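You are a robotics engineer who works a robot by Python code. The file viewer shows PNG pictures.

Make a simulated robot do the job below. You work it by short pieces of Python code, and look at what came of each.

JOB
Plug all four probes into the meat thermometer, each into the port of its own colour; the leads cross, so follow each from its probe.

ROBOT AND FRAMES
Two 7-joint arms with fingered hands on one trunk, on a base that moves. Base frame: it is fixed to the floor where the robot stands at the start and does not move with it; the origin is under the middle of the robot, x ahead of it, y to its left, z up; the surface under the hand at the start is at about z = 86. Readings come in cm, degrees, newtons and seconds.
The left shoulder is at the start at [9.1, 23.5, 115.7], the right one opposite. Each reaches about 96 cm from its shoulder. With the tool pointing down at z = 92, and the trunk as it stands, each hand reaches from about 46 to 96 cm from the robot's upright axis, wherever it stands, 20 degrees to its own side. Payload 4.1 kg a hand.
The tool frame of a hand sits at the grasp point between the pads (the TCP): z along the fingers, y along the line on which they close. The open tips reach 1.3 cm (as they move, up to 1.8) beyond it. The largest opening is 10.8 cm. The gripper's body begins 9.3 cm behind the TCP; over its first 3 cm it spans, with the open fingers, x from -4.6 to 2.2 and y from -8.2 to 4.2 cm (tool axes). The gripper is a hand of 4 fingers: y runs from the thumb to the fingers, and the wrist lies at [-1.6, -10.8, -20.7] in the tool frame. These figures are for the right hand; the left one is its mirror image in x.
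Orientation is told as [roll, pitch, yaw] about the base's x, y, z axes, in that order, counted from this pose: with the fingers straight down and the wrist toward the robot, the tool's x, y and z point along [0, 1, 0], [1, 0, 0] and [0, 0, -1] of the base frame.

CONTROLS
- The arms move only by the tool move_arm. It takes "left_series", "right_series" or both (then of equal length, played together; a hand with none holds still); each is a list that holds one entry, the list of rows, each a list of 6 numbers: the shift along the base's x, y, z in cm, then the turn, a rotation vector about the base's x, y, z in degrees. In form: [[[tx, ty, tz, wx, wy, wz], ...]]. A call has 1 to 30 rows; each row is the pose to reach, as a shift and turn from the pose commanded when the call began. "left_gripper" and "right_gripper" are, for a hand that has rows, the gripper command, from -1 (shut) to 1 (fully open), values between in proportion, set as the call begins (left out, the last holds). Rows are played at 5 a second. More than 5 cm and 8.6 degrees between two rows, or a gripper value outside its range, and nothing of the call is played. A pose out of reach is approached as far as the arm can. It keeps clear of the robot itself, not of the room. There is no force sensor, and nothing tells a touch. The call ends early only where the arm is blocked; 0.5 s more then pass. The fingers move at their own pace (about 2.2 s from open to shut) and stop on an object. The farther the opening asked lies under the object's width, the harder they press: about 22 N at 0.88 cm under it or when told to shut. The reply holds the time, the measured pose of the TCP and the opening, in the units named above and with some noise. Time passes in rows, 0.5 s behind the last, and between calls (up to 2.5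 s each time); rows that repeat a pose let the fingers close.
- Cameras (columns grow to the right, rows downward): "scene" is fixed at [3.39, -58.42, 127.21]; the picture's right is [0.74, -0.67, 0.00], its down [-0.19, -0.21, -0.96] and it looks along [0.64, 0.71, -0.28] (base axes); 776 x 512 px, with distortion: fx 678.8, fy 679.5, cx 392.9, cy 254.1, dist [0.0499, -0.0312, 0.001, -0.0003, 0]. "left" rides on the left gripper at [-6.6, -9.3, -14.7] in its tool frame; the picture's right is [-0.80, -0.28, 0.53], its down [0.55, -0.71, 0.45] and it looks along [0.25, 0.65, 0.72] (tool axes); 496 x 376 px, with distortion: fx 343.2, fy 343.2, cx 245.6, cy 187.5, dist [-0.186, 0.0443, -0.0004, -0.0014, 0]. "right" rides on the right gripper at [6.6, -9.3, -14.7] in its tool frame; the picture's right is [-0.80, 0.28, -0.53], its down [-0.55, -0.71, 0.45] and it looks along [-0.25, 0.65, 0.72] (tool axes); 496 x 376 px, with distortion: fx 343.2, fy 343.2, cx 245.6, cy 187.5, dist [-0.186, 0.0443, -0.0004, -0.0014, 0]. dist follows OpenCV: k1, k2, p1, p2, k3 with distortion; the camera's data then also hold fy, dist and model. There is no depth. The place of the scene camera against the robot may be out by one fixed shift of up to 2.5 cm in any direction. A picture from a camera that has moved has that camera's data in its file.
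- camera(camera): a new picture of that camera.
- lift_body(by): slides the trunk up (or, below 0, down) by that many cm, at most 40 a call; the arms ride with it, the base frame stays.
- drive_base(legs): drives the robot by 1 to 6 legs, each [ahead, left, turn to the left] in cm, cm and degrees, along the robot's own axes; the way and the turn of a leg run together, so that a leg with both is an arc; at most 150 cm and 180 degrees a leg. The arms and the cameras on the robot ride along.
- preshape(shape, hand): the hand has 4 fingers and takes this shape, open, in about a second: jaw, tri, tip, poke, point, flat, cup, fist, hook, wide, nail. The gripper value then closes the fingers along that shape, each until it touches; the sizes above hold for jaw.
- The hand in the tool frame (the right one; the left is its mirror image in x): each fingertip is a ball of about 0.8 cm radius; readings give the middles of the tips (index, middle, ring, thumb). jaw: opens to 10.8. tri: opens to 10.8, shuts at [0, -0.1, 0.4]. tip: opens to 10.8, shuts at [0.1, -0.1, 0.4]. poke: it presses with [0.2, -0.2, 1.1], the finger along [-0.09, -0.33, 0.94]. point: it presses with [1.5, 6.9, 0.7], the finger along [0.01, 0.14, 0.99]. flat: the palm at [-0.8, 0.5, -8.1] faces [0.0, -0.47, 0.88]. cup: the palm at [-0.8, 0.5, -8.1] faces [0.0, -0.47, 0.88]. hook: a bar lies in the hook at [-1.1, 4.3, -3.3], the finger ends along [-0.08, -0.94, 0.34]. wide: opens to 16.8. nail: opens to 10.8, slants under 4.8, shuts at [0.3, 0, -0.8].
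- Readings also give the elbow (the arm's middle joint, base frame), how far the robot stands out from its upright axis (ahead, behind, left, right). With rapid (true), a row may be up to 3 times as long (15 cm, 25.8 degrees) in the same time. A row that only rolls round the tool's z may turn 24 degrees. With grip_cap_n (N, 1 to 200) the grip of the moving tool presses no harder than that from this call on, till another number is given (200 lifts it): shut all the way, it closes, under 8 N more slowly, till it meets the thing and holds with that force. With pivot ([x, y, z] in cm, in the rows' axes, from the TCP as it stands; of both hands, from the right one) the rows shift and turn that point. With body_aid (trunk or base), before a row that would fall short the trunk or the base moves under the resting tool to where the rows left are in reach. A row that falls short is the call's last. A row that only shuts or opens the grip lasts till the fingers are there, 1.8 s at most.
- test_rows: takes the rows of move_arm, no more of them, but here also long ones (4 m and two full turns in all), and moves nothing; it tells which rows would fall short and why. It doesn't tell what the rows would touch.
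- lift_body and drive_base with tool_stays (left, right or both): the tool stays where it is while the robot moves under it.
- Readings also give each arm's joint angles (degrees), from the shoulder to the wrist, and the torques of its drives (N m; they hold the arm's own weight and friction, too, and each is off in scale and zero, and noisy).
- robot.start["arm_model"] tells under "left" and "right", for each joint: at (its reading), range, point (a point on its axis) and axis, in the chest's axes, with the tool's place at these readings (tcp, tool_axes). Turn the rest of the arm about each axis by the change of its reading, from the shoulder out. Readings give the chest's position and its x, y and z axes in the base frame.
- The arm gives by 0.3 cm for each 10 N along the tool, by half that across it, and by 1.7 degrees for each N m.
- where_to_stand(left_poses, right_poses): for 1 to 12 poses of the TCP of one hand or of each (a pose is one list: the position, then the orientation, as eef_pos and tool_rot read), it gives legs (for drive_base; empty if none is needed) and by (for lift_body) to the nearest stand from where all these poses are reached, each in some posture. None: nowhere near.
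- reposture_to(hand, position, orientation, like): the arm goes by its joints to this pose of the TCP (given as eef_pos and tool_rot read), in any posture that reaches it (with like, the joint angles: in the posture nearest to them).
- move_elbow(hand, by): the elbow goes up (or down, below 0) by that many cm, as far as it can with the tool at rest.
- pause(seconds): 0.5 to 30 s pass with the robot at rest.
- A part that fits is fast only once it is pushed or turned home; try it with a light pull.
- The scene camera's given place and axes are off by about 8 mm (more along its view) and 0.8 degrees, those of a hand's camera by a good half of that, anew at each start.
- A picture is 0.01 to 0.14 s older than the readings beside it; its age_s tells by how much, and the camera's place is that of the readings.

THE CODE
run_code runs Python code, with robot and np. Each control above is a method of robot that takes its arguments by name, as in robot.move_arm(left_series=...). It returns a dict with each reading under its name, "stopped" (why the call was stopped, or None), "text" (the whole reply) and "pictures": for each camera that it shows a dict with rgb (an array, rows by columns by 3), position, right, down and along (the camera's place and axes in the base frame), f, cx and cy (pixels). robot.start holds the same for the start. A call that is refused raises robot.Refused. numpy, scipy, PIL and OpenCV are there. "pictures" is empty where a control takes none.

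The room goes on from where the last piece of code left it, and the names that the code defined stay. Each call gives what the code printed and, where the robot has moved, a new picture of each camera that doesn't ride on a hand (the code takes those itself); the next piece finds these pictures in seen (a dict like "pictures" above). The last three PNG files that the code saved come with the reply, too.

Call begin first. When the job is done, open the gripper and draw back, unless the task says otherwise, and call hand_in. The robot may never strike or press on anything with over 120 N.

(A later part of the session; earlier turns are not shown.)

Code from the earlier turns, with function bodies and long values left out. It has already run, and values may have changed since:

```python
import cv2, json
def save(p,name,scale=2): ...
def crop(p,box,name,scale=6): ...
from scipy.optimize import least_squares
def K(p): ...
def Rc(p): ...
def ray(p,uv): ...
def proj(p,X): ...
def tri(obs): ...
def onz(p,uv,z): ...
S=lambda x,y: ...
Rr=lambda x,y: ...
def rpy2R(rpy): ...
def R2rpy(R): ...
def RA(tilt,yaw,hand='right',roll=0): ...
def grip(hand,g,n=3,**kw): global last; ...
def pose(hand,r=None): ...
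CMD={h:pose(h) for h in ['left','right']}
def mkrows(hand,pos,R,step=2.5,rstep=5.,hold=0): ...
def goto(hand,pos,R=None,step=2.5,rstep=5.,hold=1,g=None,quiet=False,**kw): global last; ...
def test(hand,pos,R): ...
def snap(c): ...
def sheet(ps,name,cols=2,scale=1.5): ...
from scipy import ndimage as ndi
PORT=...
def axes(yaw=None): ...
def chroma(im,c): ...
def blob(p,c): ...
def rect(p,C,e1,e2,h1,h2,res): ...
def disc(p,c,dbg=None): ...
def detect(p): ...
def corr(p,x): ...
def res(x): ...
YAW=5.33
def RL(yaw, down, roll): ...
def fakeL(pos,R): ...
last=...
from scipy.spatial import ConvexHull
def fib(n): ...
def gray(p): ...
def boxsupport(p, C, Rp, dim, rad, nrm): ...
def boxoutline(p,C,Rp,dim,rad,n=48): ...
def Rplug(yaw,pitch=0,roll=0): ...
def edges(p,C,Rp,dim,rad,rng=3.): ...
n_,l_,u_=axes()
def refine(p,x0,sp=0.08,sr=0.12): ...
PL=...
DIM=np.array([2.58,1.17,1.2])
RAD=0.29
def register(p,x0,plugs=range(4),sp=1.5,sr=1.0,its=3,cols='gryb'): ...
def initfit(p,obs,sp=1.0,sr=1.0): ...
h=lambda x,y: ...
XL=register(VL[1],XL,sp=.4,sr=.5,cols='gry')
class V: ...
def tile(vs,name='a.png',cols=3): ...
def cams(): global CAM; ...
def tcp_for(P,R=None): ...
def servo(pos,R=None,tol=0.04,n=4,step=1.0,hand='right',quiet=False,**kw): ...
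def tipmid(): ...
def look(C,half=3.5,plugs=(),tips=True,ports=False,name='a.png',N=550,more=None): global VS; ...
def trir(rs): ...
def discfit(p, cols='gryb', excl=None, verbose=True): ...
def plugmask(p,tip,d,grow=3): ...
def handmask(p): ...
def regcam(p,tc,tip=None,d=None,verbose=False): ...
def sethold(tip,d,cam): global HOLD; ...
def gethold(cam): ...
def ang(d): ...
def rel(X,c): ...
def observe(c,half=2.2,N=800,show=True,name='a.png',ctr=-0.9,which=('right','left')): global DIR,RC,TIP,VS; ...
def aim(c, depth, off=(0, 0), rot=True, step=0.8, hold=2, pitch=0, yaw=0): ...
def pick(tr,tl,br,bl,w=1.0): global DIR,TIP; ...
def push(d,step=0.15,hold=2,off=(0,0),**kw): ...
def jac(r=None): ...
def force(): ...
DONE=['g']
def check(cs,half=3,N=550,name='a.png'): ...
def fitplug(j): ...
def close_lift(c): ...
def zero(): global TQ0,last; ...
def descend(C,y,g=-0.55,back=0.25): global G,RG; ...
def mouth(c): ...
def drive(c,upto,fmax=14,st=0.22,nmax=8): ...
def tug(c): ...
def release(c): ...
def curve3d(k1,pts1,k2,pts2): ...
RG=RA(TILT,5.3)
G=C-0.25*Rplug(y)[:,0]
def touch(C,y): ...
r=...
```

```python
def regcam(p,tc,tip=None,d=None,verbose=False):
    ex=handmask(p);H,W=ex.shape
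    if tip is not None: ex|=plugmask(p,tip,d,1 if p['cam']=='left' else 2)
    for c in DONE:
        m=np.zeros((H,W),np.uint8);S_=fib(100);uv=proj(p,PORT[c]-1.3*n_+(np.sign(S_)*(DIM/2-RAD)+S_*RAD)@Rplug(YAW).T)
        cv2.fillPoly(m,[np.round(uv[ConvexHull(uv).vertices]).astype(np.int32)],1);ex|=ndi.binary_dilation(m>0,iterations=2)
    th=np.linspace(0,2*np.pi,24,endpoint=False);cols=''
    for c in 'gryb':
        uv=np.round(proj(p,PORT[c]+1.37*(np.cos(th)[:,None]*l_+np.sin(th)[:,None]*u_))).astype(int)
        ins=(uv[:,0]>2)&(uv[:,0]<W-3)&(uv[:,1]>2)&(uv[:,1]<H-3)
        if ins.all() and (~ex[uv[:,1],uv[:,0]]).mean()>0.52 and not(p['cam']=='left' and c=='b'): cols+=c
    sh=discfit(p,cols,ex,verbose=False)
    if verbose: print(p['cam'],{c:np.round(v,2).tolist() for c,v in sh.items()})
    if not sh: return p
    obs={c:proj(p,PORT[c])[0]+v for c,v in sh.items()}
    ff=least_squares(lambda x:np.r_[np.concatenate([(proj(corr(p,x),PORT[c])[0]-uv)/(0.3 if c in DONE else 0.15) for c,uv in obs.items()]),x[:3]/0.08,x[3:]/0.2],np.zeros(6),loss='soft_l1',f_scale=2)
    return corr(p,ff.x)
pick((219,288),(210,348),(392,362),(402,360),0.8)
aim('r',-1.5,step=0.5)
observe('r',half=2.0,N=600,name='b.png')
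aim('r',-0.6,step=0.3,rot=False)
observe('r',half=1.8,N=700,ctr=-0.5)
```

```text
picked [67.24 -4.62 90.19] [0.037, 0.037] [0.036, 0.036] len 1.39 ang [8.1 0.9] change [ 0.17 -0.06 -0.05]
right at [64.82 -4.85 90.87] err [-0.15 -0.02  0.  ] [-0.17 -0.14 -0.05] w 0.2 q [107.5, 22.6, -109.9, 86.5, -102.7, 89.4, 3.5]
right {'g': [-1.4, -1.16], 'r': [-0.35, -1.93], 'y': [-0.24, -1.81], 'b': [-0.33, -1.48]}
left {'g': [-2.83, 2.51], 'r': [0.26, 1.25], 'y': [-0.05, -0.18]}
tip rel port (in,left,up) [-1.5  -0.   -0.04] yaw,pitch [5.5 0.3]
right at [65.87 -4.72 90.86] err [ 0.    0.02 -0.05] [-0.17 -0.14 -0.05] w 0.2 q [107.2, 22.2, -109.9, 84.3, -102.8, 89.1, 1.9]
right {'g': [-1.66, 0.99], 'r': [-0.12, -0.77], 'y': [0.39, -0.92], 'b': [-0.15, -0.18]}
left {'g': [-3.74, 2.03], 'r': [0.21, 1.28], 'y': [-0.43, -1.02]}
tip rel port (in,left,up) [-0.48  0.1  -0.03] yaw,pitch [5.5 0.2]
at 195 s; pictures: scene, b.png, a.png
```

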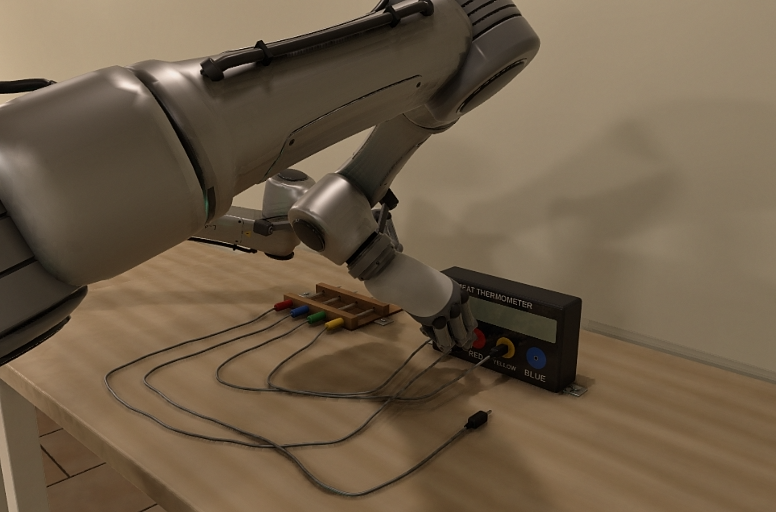

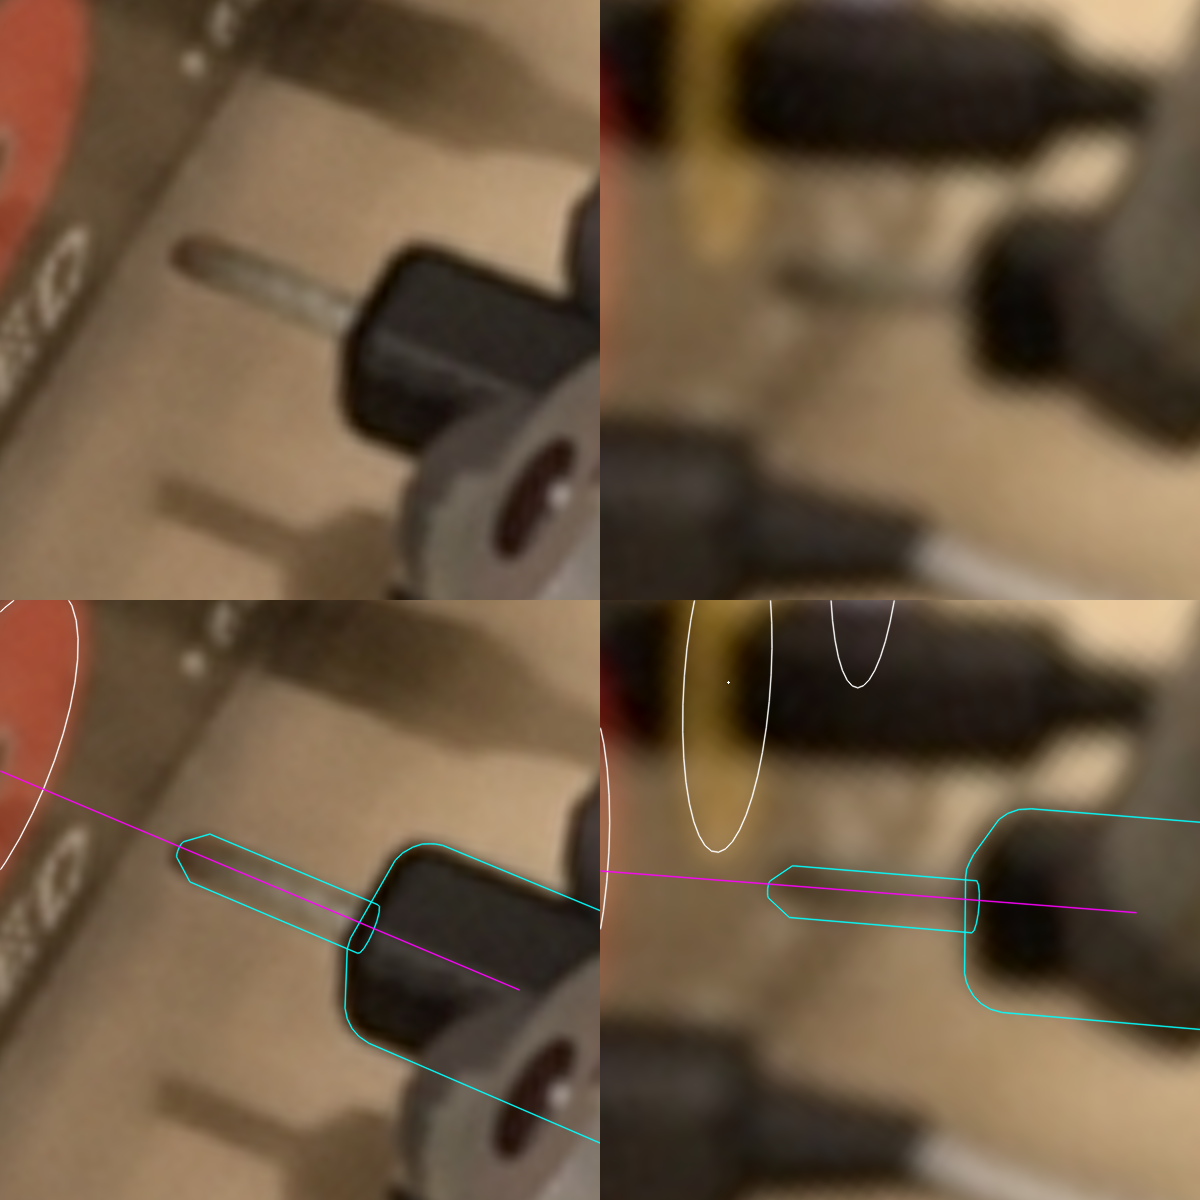

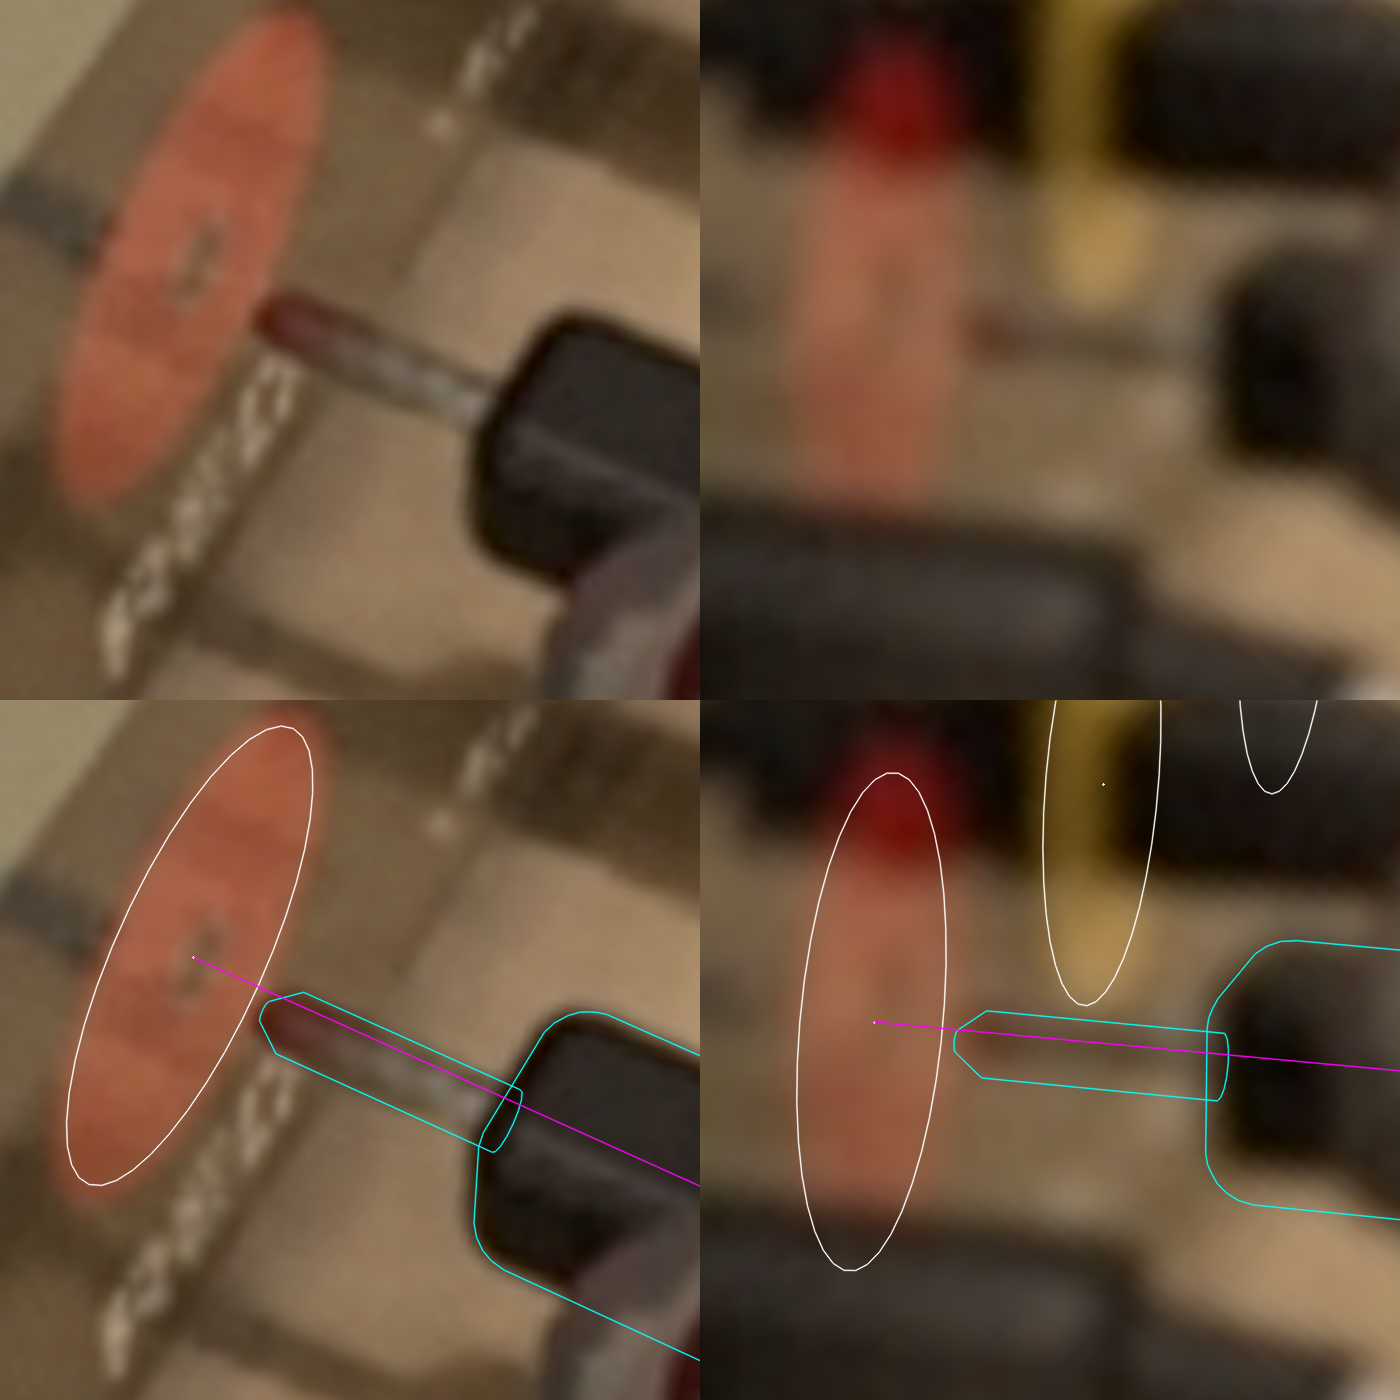

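```python
def mouth(c):
    aim(c,-0.3,step=0.2,rot=False)
    observe(c,show=False);zero()
    for i in range(6):
        aim(c,-0.06,rot=False,step=0.2)
        observe(c,half=1.8,N=500,ctr=-0.5,name='b.png')
        if np.hypot(*rel(TIP,c)[1:])<0.055: break
    print(force())
    if np.hypot(*rel(TIP,c)[1:])<0.08: drive(c,0.3,fmax=5,st=0.15,nmax=4)
mouth('r')
```

```text
right at [65.76 -4.66 90.95] err [-0.3   0.17  0.01] [-0.17 -0.14 -0.05] w 0.2 q [107.2, 22.2, -109.9, 84.1, -102.9, 89.0, 1.7]
right {'g': [-1.5, -1.97], 'r': [-0.01, -3.49], 'y': [0.43, -3.18], 'b': [0.09, -3.01]}
left {'g': [-3.65, 2.21], 'r': [0.24, 1.3]}
tip rel port (in,left,up) [-0.38  0.06  0.02] yaw,pitch [5.5 0.2]
right at [66.46 -4.72 91.09] err [0.08 0.14 0.17] [-0.17 -0.14 -0.15] w 0.2 q [107.2, 22.3, -109.9, 83.4, -102.9, 88.8, 1.0]
right {'g': [-3.57, 1.29], 'r': [-1.52, -1.88], 'y': [-0.81, -1.78], 'b': [-1.11, -1.32]}
left {'g': [-1.18, 0.72], 'r': [0.52, 1.36]}
tip rel port (in,left,up) [ 0.01 -0.    0.13] yaw,pitch [5.5 0.2]
right at [66.32 -4.77 90.76] err [ 0.01  0.09 -0.03] [-0.17 -0.14 -0.05] w 0.2 q [107.1, 22.2, -110.0, 83.8, -103.0, 88.8, 1.4]
right {'g': [-2.1, -0.04], 'r': [-0.58, -1.92], 'y': [-0.12, -1.77], 'b': [-0.54, -1.27]}
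left {'g': [-8.29, -2.67], 'r': [-0.13, -0.4], 'y': [-1.05, -2.06]}
tip rel port (in,left,up) [-0.15 -0.05 -0.14] yaw,pitch [5.5 0.3]
right at [66.45 -4.72 90.89] err [ 0.05  0.09 -0.04] [-0.17 -0.14 -0.05] w 0.2 q [107.1, 22.2, -109.9, 83.4, -102.9, 88.8, 1.1]
right {'g': [-2.14, 0.43], 'r': [-0.28, -1.98], 'y': [0.47, -1.8], 'b': [0.04, -1.54]}
left {'g': [-1.29, 0.42], 'r': [-0.1, -0.37]}
tip rel port (in,left,up) [ 0.04 -0.01  0.01] yaw,pitch [5.5 0.3]
[-0.03  0.26  0.31]
   tq [24.15, 10.03, 4.99, -1.62, -0.28, 0.63, -0.01] tips [0.1, 1.14, 0.48] [0.0, -1.21, 0.45]
right {'g': [-10.13, 3.54], 'r': [-2.62, -0.29], 'y': [-2.05, -0.45], 'b': [-2.21, -0.04]}
left {'g': [-1.68, -0.04]}
tip rel port (in,left,up) [ 0.15 -0.07 -0.01] yaw,pitch [5.5 0.1]
F [ 0.28 -0.4  -0.21] w 0.2
   tq [24.95, 9.09, 5.22, -2.19, -0.48, 0.47, 0.01] tips [0.1, 1.14, 0.48] [0.0, -1.21, 0.45]
right {'g': [-11.5, 3.69], 'r': [-2.93, -0.42], 'y': [-1.53, 11.74], 'b': [-2.47, -0.38]}
left {'g': [-1.31, 0.47]}
tip rel port (in,left,up) [ 0.31 -0.04  0.09] yaw,pitch [5.3 0.1]
F [1.2  0.37 0.31] w 0.2
at 201 s; pictures: scene, b.png, a.png
```

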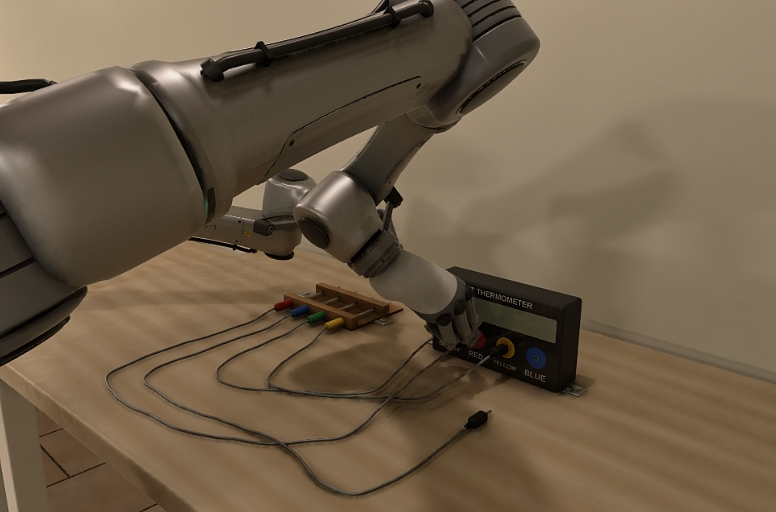

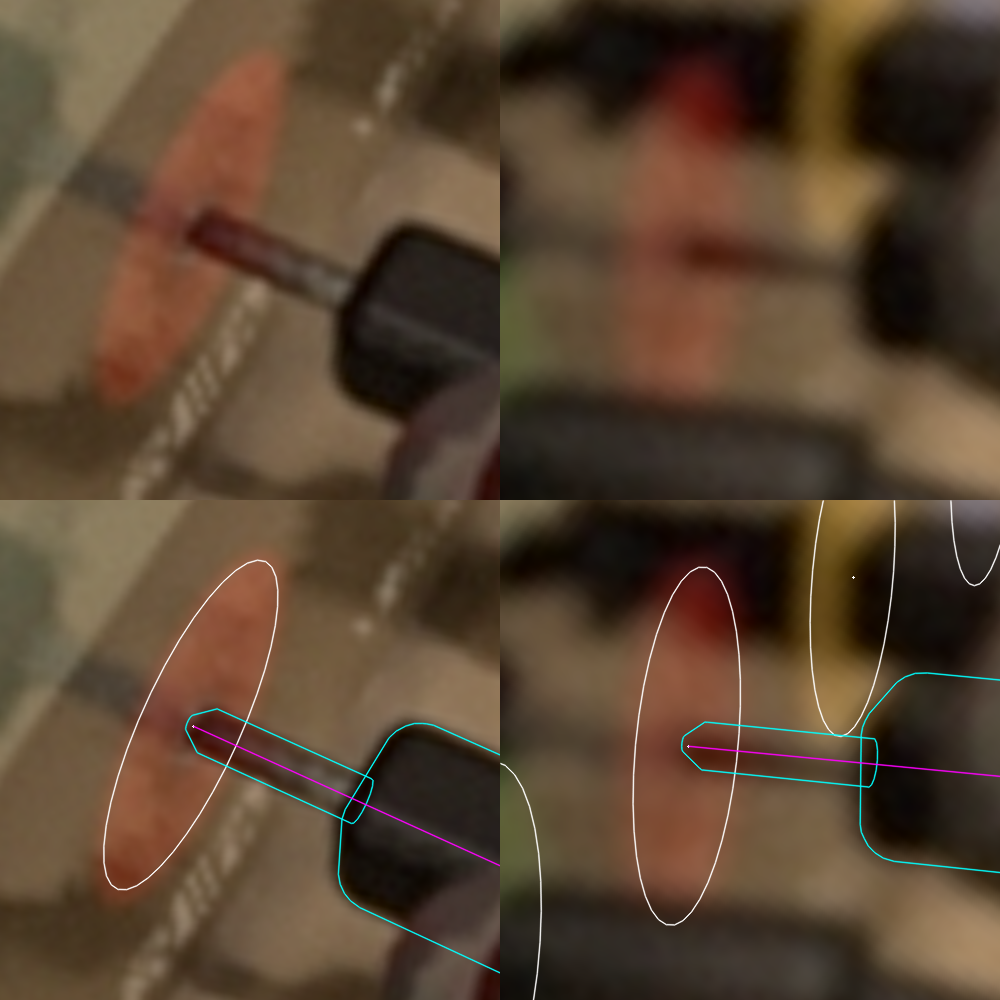

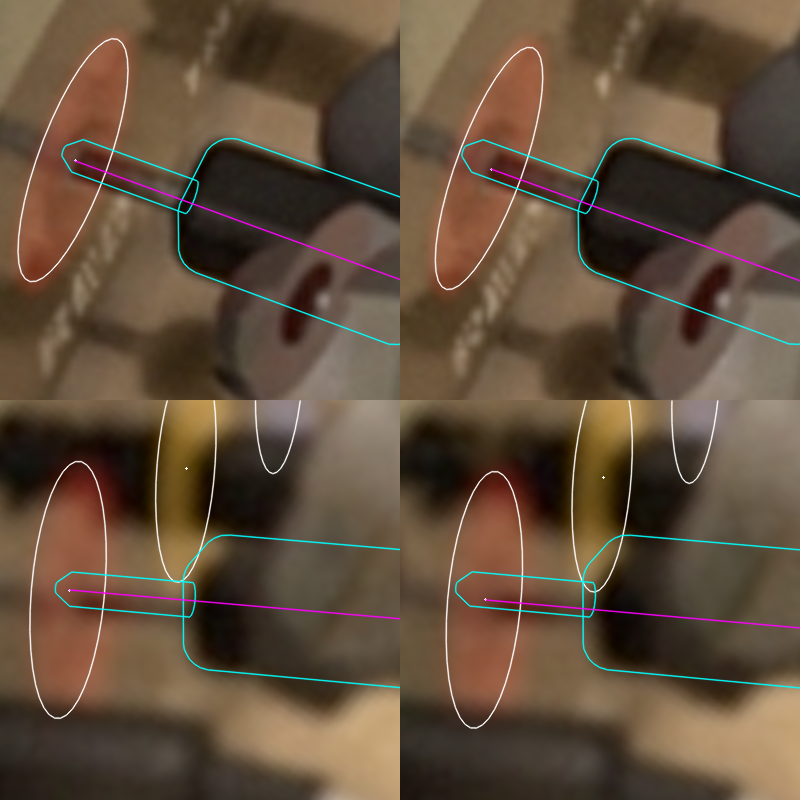

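```python
_discfit=discfit
def discfit(p,cols='gryb',excl=None,verbose=True):
    sh=_discfit(p,cols,excl,verbose)
    free=[v for c,v in sh.items() if c not in DONE and np.abs(v).max()<5]
    ref=np.median(free,0) if free else np.array([0,0.4] if p['cam']=='left' else [-1,-0.8])
    return {c:v for c,v in sh.items() if np.abs(v-ref).max()<((0.9 if c in DONE else 2.0) if free else (1.0 if p['cam']=='left' else 2.5))}
observe('r',show=False)
drive('r',1.7,fmax=14.5,st=0.2,nmax=11)
```

```text
right {'r': [-2.98, -0.6], 'b': [-2.46, -0.41]}
left {}
tip rel port (in,left,up) [0.25 0.11 0.24] yaw,pitch [5.3 0.1]
   tq [24.92, 10.02, 5.41, -2.54, -0.94, -0.07, 0.07] tips [0.33, 1.11, 0.52] [0.1, -1.13, 0.45]
right {'r': [0.44, -2.86], 'y': [1.15, -2.92], 'b': [0.56, -2.65]}
left {'g': [-1.1, 0.24], 'r': [-0.24, 0.34]}
tip rel port (in,left,up) [0.4  0.03 0.09] yaw,pitch [5.4 0.3]
F [ 4.15  1.31 -1.  ] w 0.21
   tq [24.89, 10.13, 5.0, -2.56, -0.77, 0.34, 0.02] tips [0.15, 1.09, 0.55] [0.04, -1.18, 0.39]
right {'r': [-2.44, -0.98], 'y': [-1.68, -1.5], 'b': [-1.99, -1.2]}
left {'g': [-0.28, 0.94]}
tip rel port (in,left,up) [ 0.62 -0.    0.04] yaw,pitch [5.4 0.1]
F [ 2.85  0.06 -0.41] w 0.26
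   tq [24.93, 10.65, 5.09, -2.93, -1.06, 0.14, 0.05] tips [0.15, 1.09, 0.55] [0.04, -1.18, 0.39]
right {'r': [0.56, -1.89], 'y': [0.96, -2.1], 'b': [0.22, -1.63]}
left {'g': [-0.01, 1.08]}
tip rel port (in,left,up) [0.77 0.03 0.07] yaw,pitch [5.4 0.4]
F [ 4.45  0.28 -0.79] w 0.27
   tq [25.27, 10.87, 4.77, -3.72, -1.58, 0.03, 0.1] tips [0.15, 1.09, 0.55] [0.04, -1.18, 0.39]
right {'r': [-0.35, 1.3], 'b': [0.02, 0.42]}
left {}
tip rel port (in,left,up) [ 0.89 -0.01  0.03] yaw,pitch [5.4 0.2]
F [ 6.89 -0.14 -1.08] w 0.28
   tq [25.76, 10.93, 4.72, -4.12, -1.91, -0.26, 0.15] tips [0.15, 1.09, 0.55] [0.04, -1.18, 0.39]
right {'r': [-1.37, 0.03], 'y': [-0.69, -0.24], 'b': [-1.31, 0.08]}
left {}
tip rel port (in,left,up) [ 1.03 -0.01 -0.02] yaw,pitch [5.3 0.1]
F [ 8.79  0.36 -1.47] w 0.28
   tq [26.25, 11.47, 4.68, -4.39, -2.05, -0.06, 0.22] tips [0.15, 1.09, 0.55] [0.04, -1.18, 0.39]
right {'r': [-1.3, 0.11], 'y': [-0.54, -1.22], 'b': [-1.09, -1.22]}
left {}
tip rel port (in,left,up) [ 1.32 -0.07  0.05] yaw,pitch [5.3 0.2]
F [ 8.89 -0.21 -0.3 ] w 0.23
   tq [25.74, 11.65, 4.77, -4.08, -1.95, -0.31, 0.2] tips [0.15, 1.09, 0.55] [0.04, -1.18, 0.39]
right {'r': [0.62, 1.25], 'b': [0.08, -0.4]}
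left {}
tip rel port (in,left,up) [ 1.48 -0.08  0.03] yaw,pitch [5.1 0.4]
F [ 9.1   0.36 -1.4 ] w 0.29
   tq [26.74, 12.44, 4.75, -5.35, -2.69, -0.44, 0.25] tips [0.15, 1.09, 0.55] [0.04, -1.18, 0.39]
right {'y': [1.43, -0.18], 'b': [0.77, 0.41]}
left {}
tip rel port (in,left,up) [1.5  0.06 0.11] yaw,pitch [5.4 0.3]
F [12.28  0.07 -0.84] w 0.27
   tq [27.23, 11.5, 5.22, -6.57, -3.45, -1.2, 0.32] tips [0.15, 1.09, 0.55] [0.0, -1.09, 0.32]
right {'r': [-2.61, 1.66], 'b': [-2.07, -0.35]}
left {}
tip rel port (in,left,up) [ 1.61 -0.21 -0.21] yaw,pitch [5.2 0. ]
F [16.72  1.79 -1.8 ] w 0.27
at 211 s; pictures: scene, a.png
```

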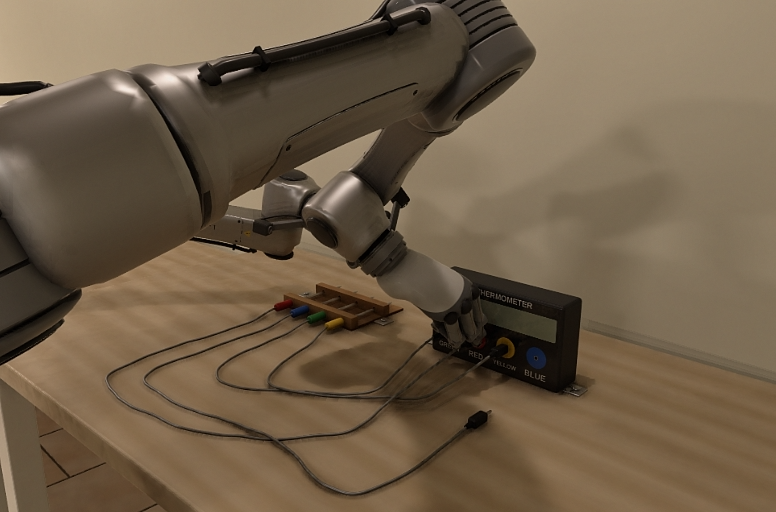

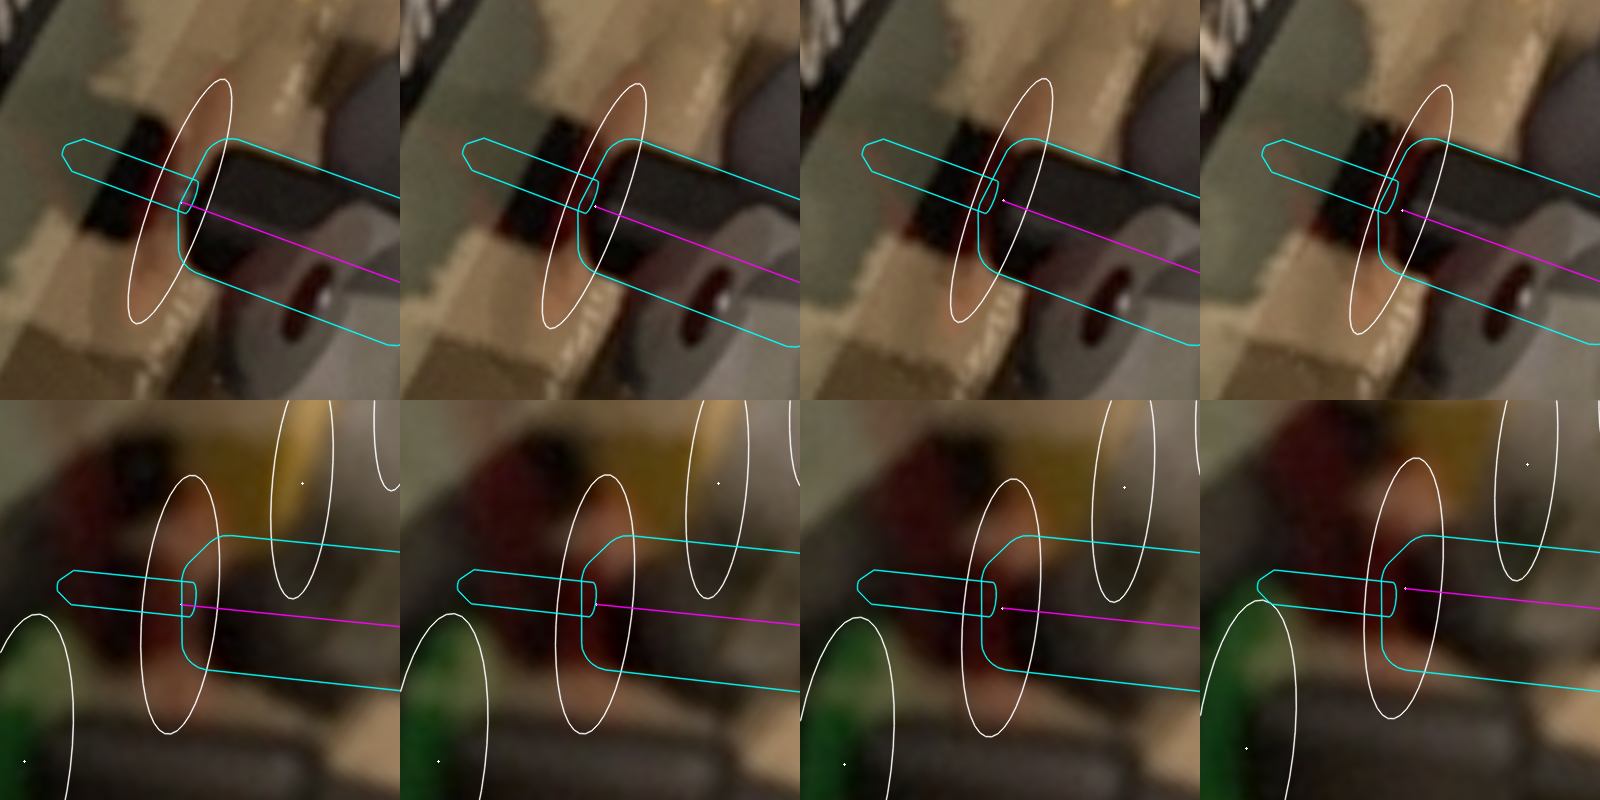

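```python
tug('r')
release('r');check('r',name='a.png',N=550,half=3.5)
```

```text
tq [25.07, 10.24, 4.66, -3.34, -1.3, 0.05, 0.07] tips [0.15, 1.09, 0.55] [-0.02, -1.17, 0.38]
[ 5.79 -0.02 -1.35]
   tq [23.59, 10.16, 4.0, -2.37, -0.56, 0.37, -0.03] tips [0.23, 1.0, 0.52] [-0.02, -1.17, 0.38]
right {'r': [-0.47, 0.74], 'y': [-0.16, -0.61], 'b': [-0.95, -0.6]}
left {}
tip rel port (in,left,up) [ 1.47 -0.17 -0.12] yaw,pitch [5.2 0.5]
F [ 2.75 -1.1  -2.69]
   tq [23.23, 9.84, 4.18, -1.59, -0.04, 0.56, -0.09] tips [0.23, 1.0, 0.52] [-0.02, -1.17, 0.38]
right {'r': [-0.8, 1.07], 'b': [-1.11, -0.24]}
left {}
tip rel port (in,left,up) [ 1.43 -0.17 -0.11] yaw,pitch [5.2 0.5]
F [ 0.18 -0.99 -2.37]
   tq [22.68, 9.35, 4.13, -1.18, 0.2, 0.7, -0.12] tips [0.23, 1.0, 0.52] [-0.02, -1.17, 0.38]
right {'r': [-0.67, 0.84], 'y': [-0.32, -0.56], 'b': [-0.92, -0.69]}
left {}
tip rel port (in,left,up) [ 1.42 -0.21 -0.19] yaw,pitch [5.2 0.5]
F [-1.05 -1.24 -2.5 ]
   tq [22.68, 8.08, 4.58, -0.85, 0.5, 0.61, -0.2] tips [0.23, 1.0, 0.52] [-0.02, -1.17, 0.38]
right {'r': [-0.82, -0.6], 'y': [-0.17, -2.03], 'b': [-0.82, -1.9]}
left {}
tip rel port (in,left,up) [ 1.35 -0.15 -0.17] yaw,pitch [5.1 0.4]
F [-2.34 -0.22 -2.41]
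   tq [23.94, 9.2, 4.77, -2.52, -0.74, -0.17, -0.05] tips [0.23, 1.0, 0.52] [-0.02, -1.17, 0.38]
[ 4.16  0.89 -3.11]
   tq [24.48, 9.05, 4.97, -2.07, -0.28, 0.25, -0.06] tips [0.19, 1.0, 0.56] [-0.02, -1.17, 0.38]
[ 1.22  0.67 -1.23]
2.45
right at [67.08 -4.53 93.05] err [ 0.03  0.21 -0.11] [ 0.02 -0.04 -0.25] w 2.45 q [108.6, 23.3, -109.0, 82.9, -102.0, 89.5, -1.2]
right at [60.79 -5.11 95.14] err [-0.28  0.19 -0.02] [-0.17 -0.24  0.05] w 2.44 q [111.9, 25.9, -107.4, 95.4, -99.5, 93.2, 7.3]
right {'g': [-2.25, -1.93], 'r': [-1.88, -1.89], 'y': [-1.57, -1.7], 'b': [-1.41, -1.22]}
left {}
at 224 s; pictures: scene, b.png, a.png
```

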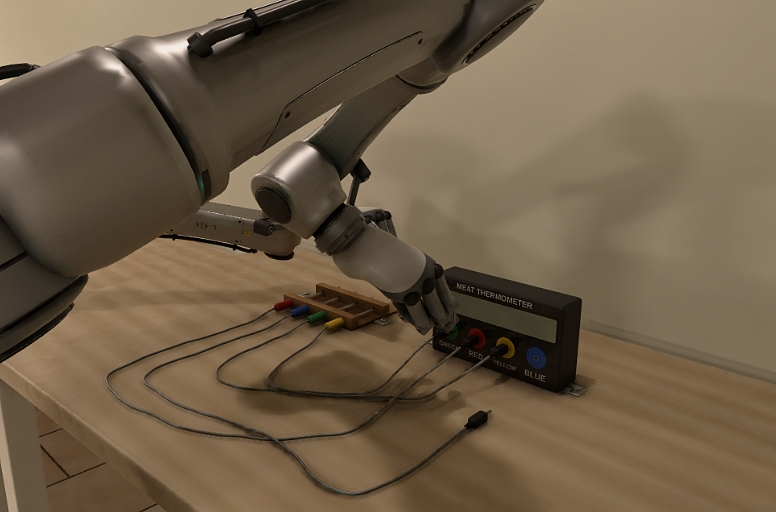

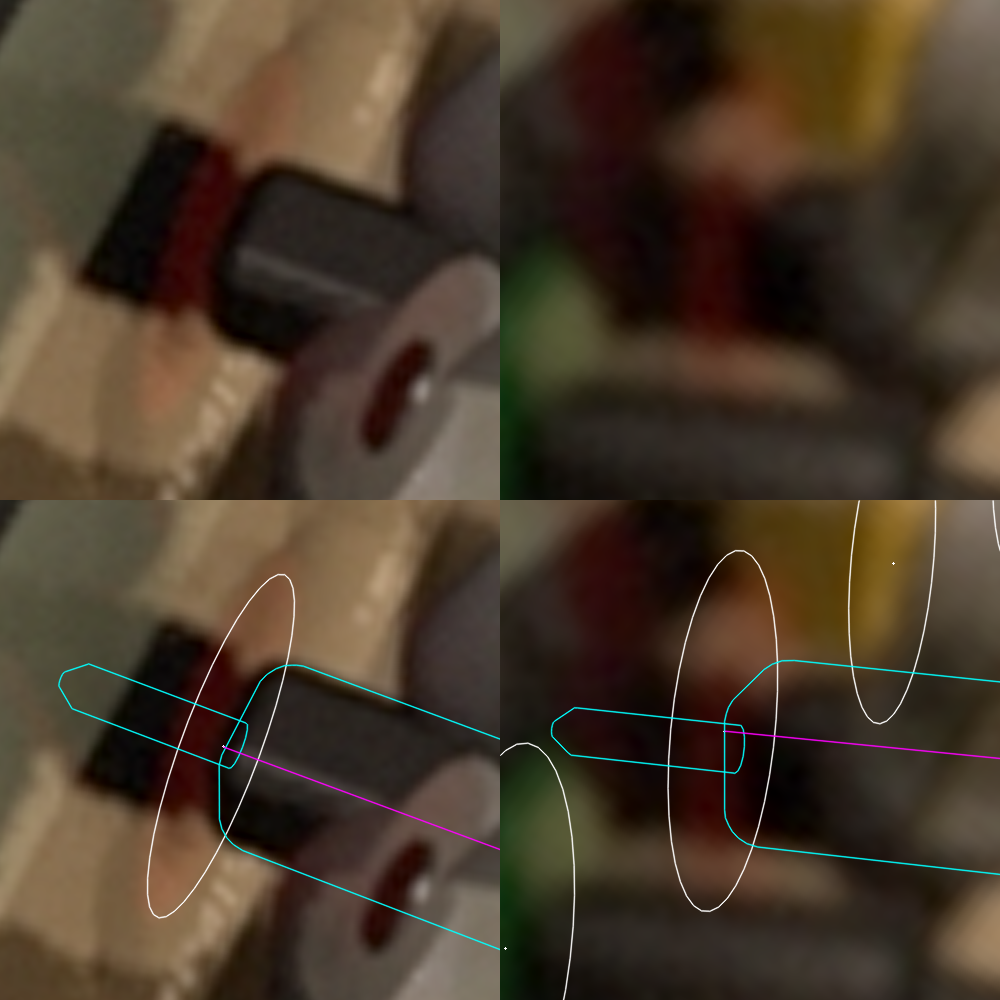

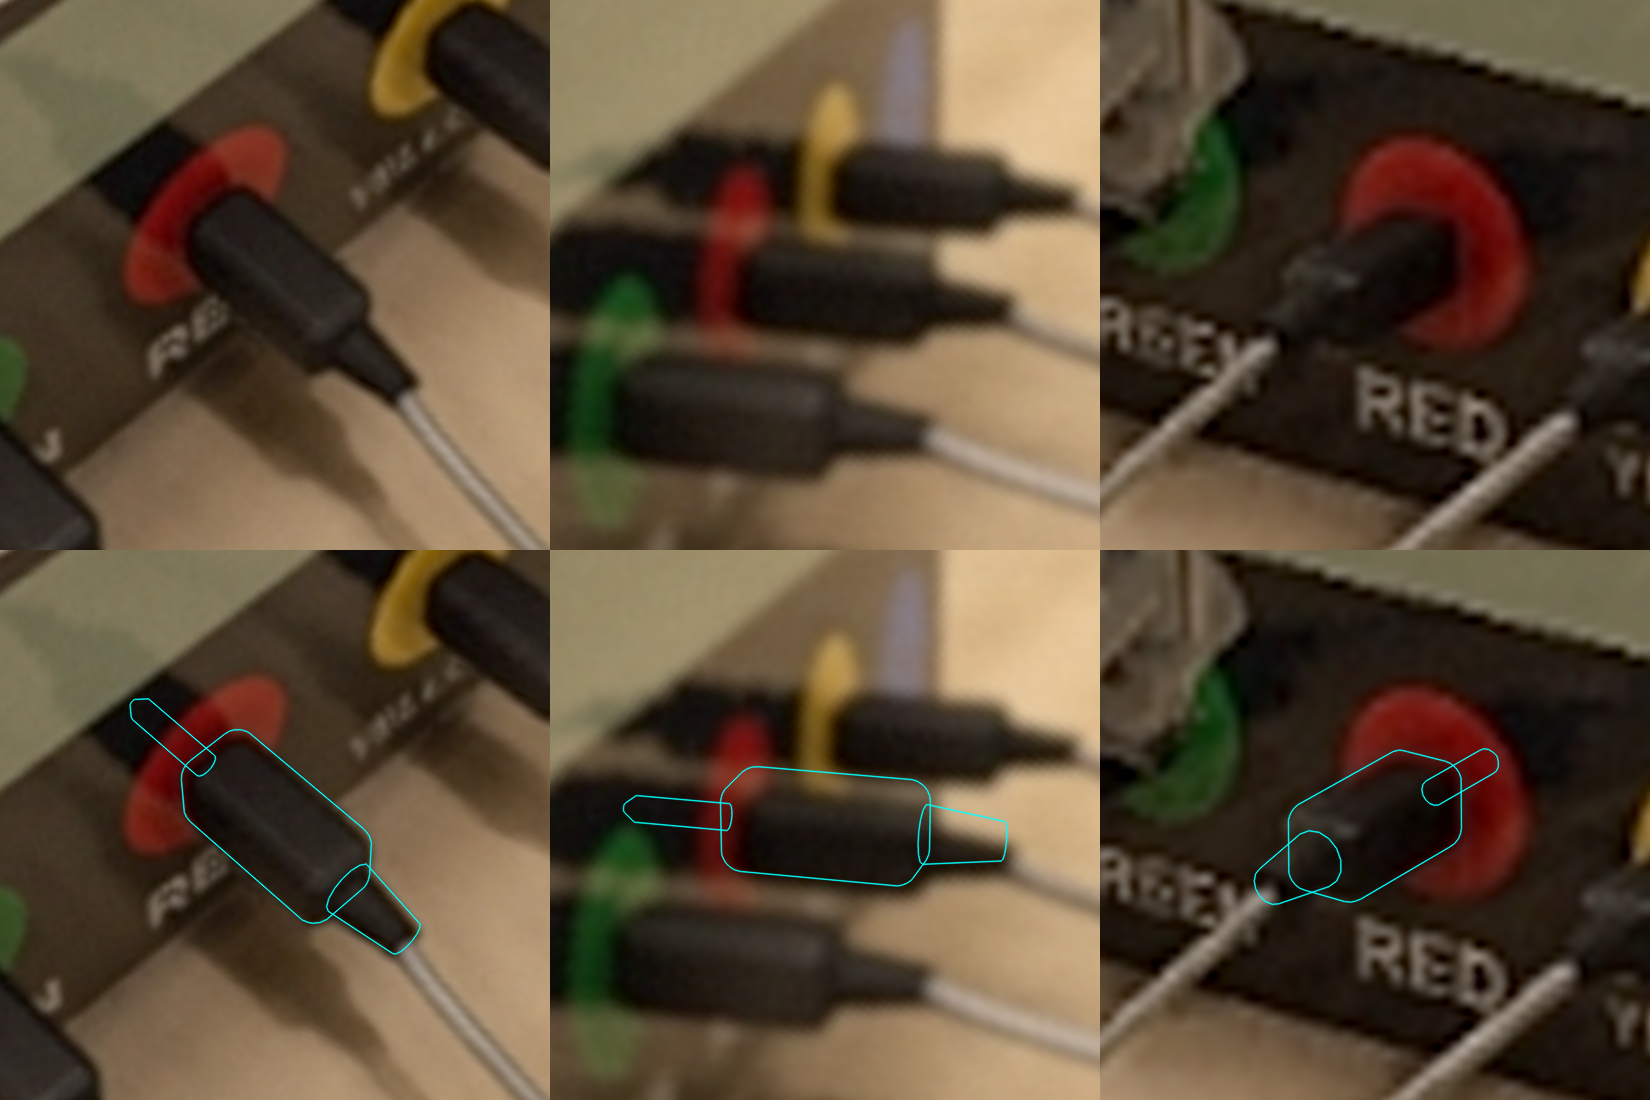

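```python
goto('right',tcp_for(PL[3]+[-2.5,-1,7]),RG,hold=2,g=-0.55)
goto('left',CMD['left'][0]+[-1.5,-0.5,2],step=1,hold=2)
C4,y4=fitplug(3)
look(C4,half=4,plugs=[(C4,Rplug(y4))],name='b.png',N=450)
LREF=CAM['left']
vL=V(LREF,(PORT['r']+PORT['y'])/2-2*n_,4.5,900);raw=V(LREF,(PORT['r']+PORT['y'])/2-2*n_,4.5,900)
vL.ports()
for c in 'gry': vL.dot(PORT[c]-3.6*n_);print(c,vL.px(PORT[c]-3.6*n_))
tile([raw,vL])
```

```text
right at [ 55.36 -15.35  94.34] err [-0.17  0.06  0.19] [ 0.12 -0.19 -0.4 ] w 2.59 q [112.8, 38.7, -112.9, 117.2, -106.4, 90.5, 15.7]
left at [65.1   9.53 96.9 ] err [ 0.1   0.03 -0.1 ] [-0.04  0.15  0.38] w 0.02 q [56.3, 58.1, -64.1, 86.9, -23.2, 40.0, 92.2]
right {'b': [-1.28, -1.21]}
left {}
plug 3 was [ 58.28 -14.39  86.86] 5.080464953676234 now [ 58.32 -14.35   5.21] {'right': 46, 'left': 43, 'scene': 46} 0.29833485942052107
g [[408.19 752.96]]
r [[548.5  549.37]]
y [[656.44 391.76]]
at 227 s; pictures: scene, b.png, a.png
```

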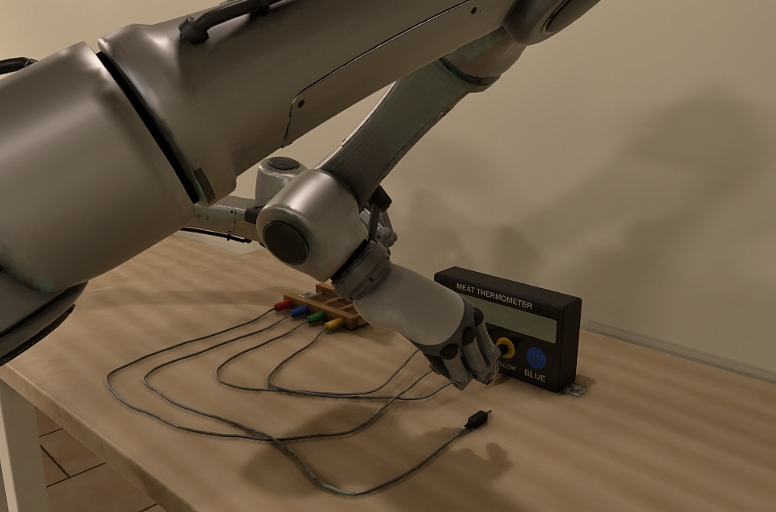

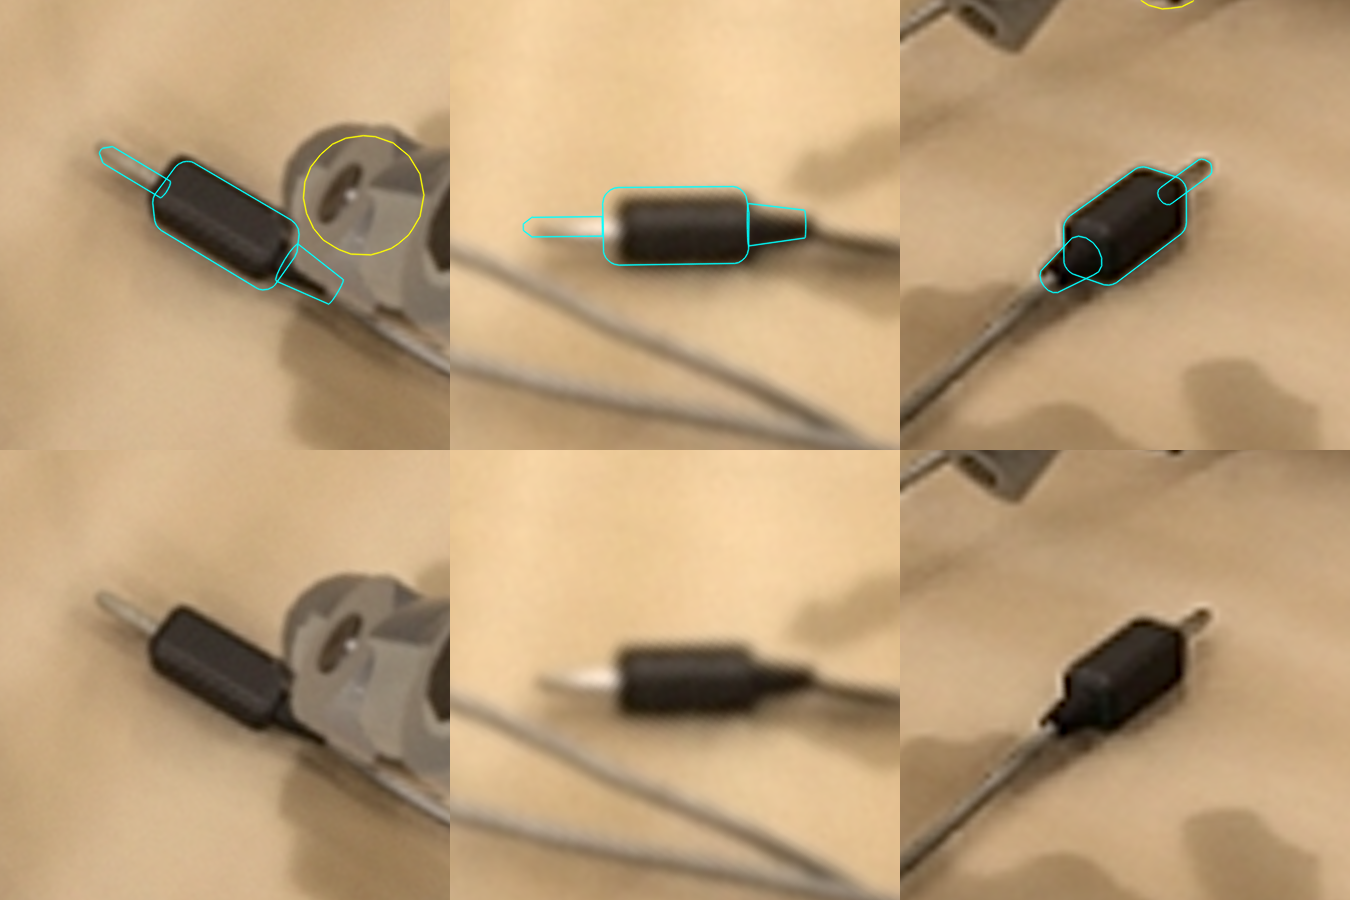

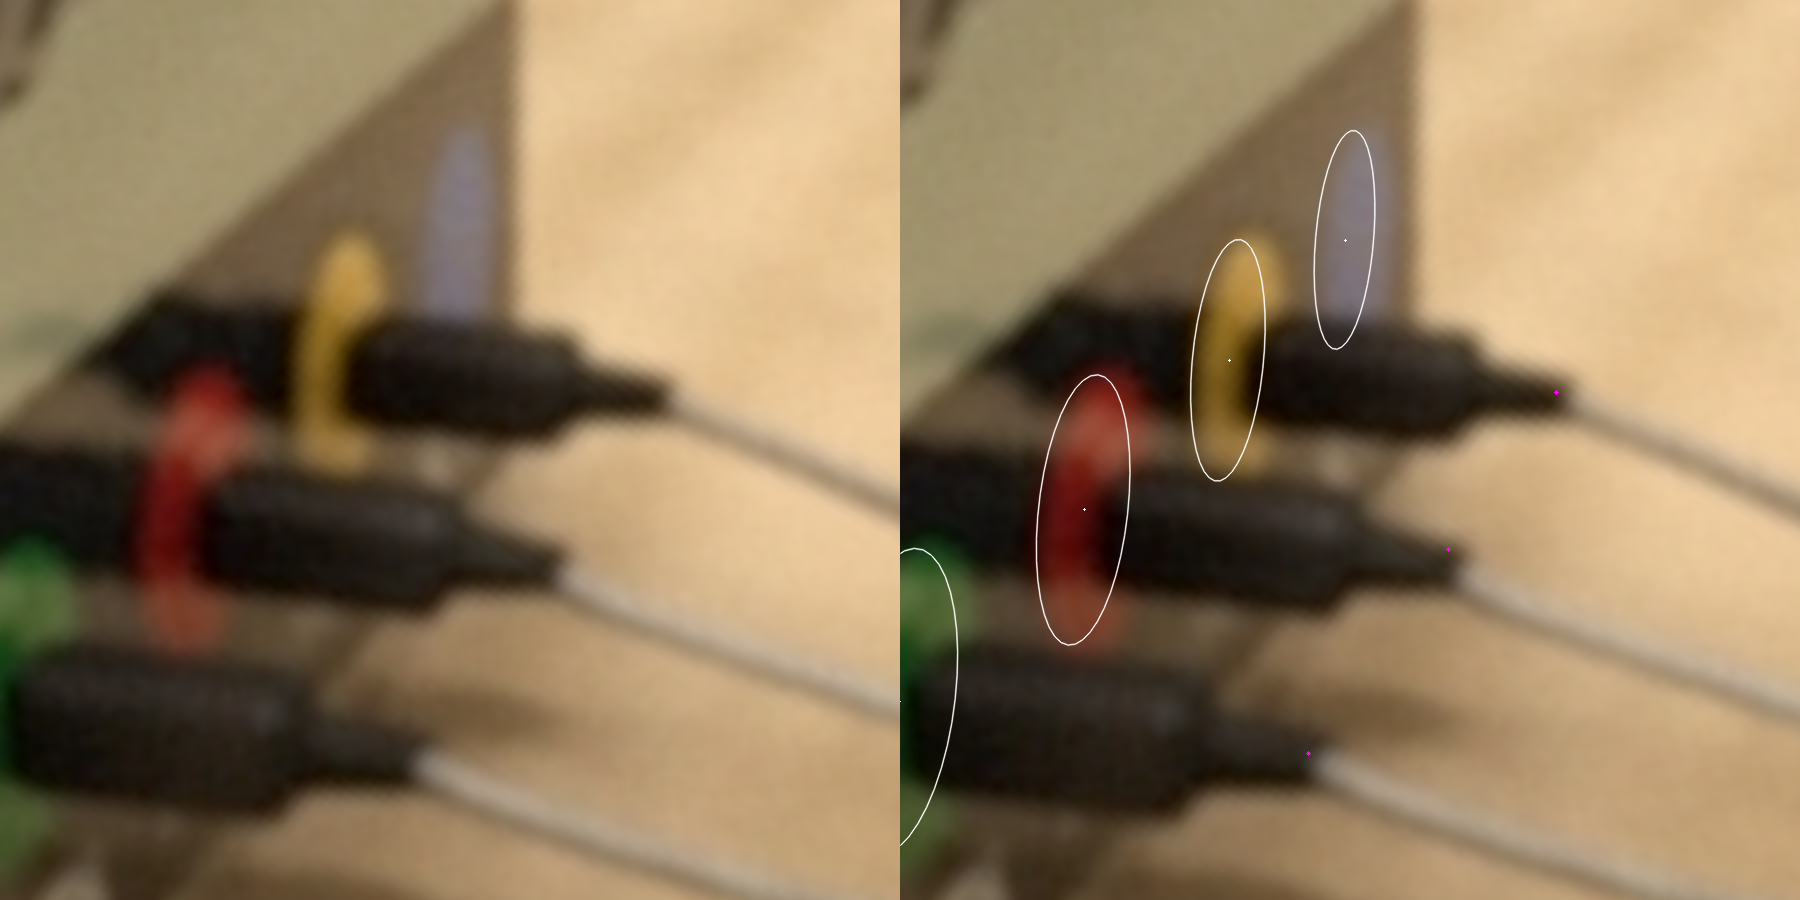

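```python
def shiftcam(v,dx,dy):
    # returns rotation (camera axes, deg) that moves the overlay by dx,dy view pixels
    o,d=v.ray(v.N/2+dx,v.N/2+dy);uv=proj(v.p,o+d*30)[0]
    ff=least_squares(lambda x:proj(corr(v.p,np.r_[0,0,0,x,0]),v.C)[0]-uv,[0,0]);return np.r_[0,0,0,ff.x,0]
XL0=XL.copy();XL=XL+shiftcam(vL,13,3);print(XL0,XL)
_regcam=regcam
def regcam(p,tc,tip=None,d=None,verbose=False):
    return p if p['cam']=='left' else _regcam(p,tc,tip,d,verbose)
C=np.array([58.29,-14.37,86.86]);y=5.2;PL[3]=C
descend(C,y,back=0.28)
```

```text
[-0.16  0.14  0.46 -0.09  0.44 -0.07] [-0.16  0.14  0.46 -0.17  0.24 -0.07]
right at [ 57.87 -14.54  90.6 ] err [ 0.11 -0.12 -0.05] [ 0.01 -0.1  -0.2 ] w 2.59 q [108.7, 35.5, -113.9, 111.2, -109.3, 88.8, 14.7]
servo 0 at [ 57.75 -14.43  88.82] miss [-0.01 -0.01  0.07] [ 0.01 -0.1   0.3 ] cmd-meas [-0.09  0.13 -0.02] w 2.59
servo 0 at [ 57.64 -14.18  87.89] miss [-0.12  0.24  0.04] [-0.11  0.09 -0.2 ] cmd-meas [ 0.03 -0.1  -0.06] w 2.59
cmd z 87.71 tips [ 57.75 -14.24  87.47] F [-0.08  0.05 -0.07] [0.0, 1.98, 0.45] [-0.13, -2.07, 0.35]
cmd z 87.59 tips [ 58.03 -14.43  87.21] F [ 0.47 -0.04 -0.77] [0.0, 1.98, 0.45] [-0.13, -2.07, 0.35]
cmd z 87.47 tips [ 57.94 -14.37  87.07] F [ 0.29 -0.38 -0.3 ] [0.0, 1.98, 0.45] [-0.13, -2.07, 0.35]
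cmd z 87.35 tips [ 57.92 -14.28  87.  ] F [-0.19  0.5  -0.36] [0.0, 1.98, 0.45] [-0.13, -2.07, 0.35]
cmd z 87.23 tips [ 57.91 -14.29  86.98] F [-0.79 -0.58 -4.32] [0.0, 1.98, 0.45] [-0.13, -2.07, 0.35]
at 234 s; pictures: scene, a.png
```

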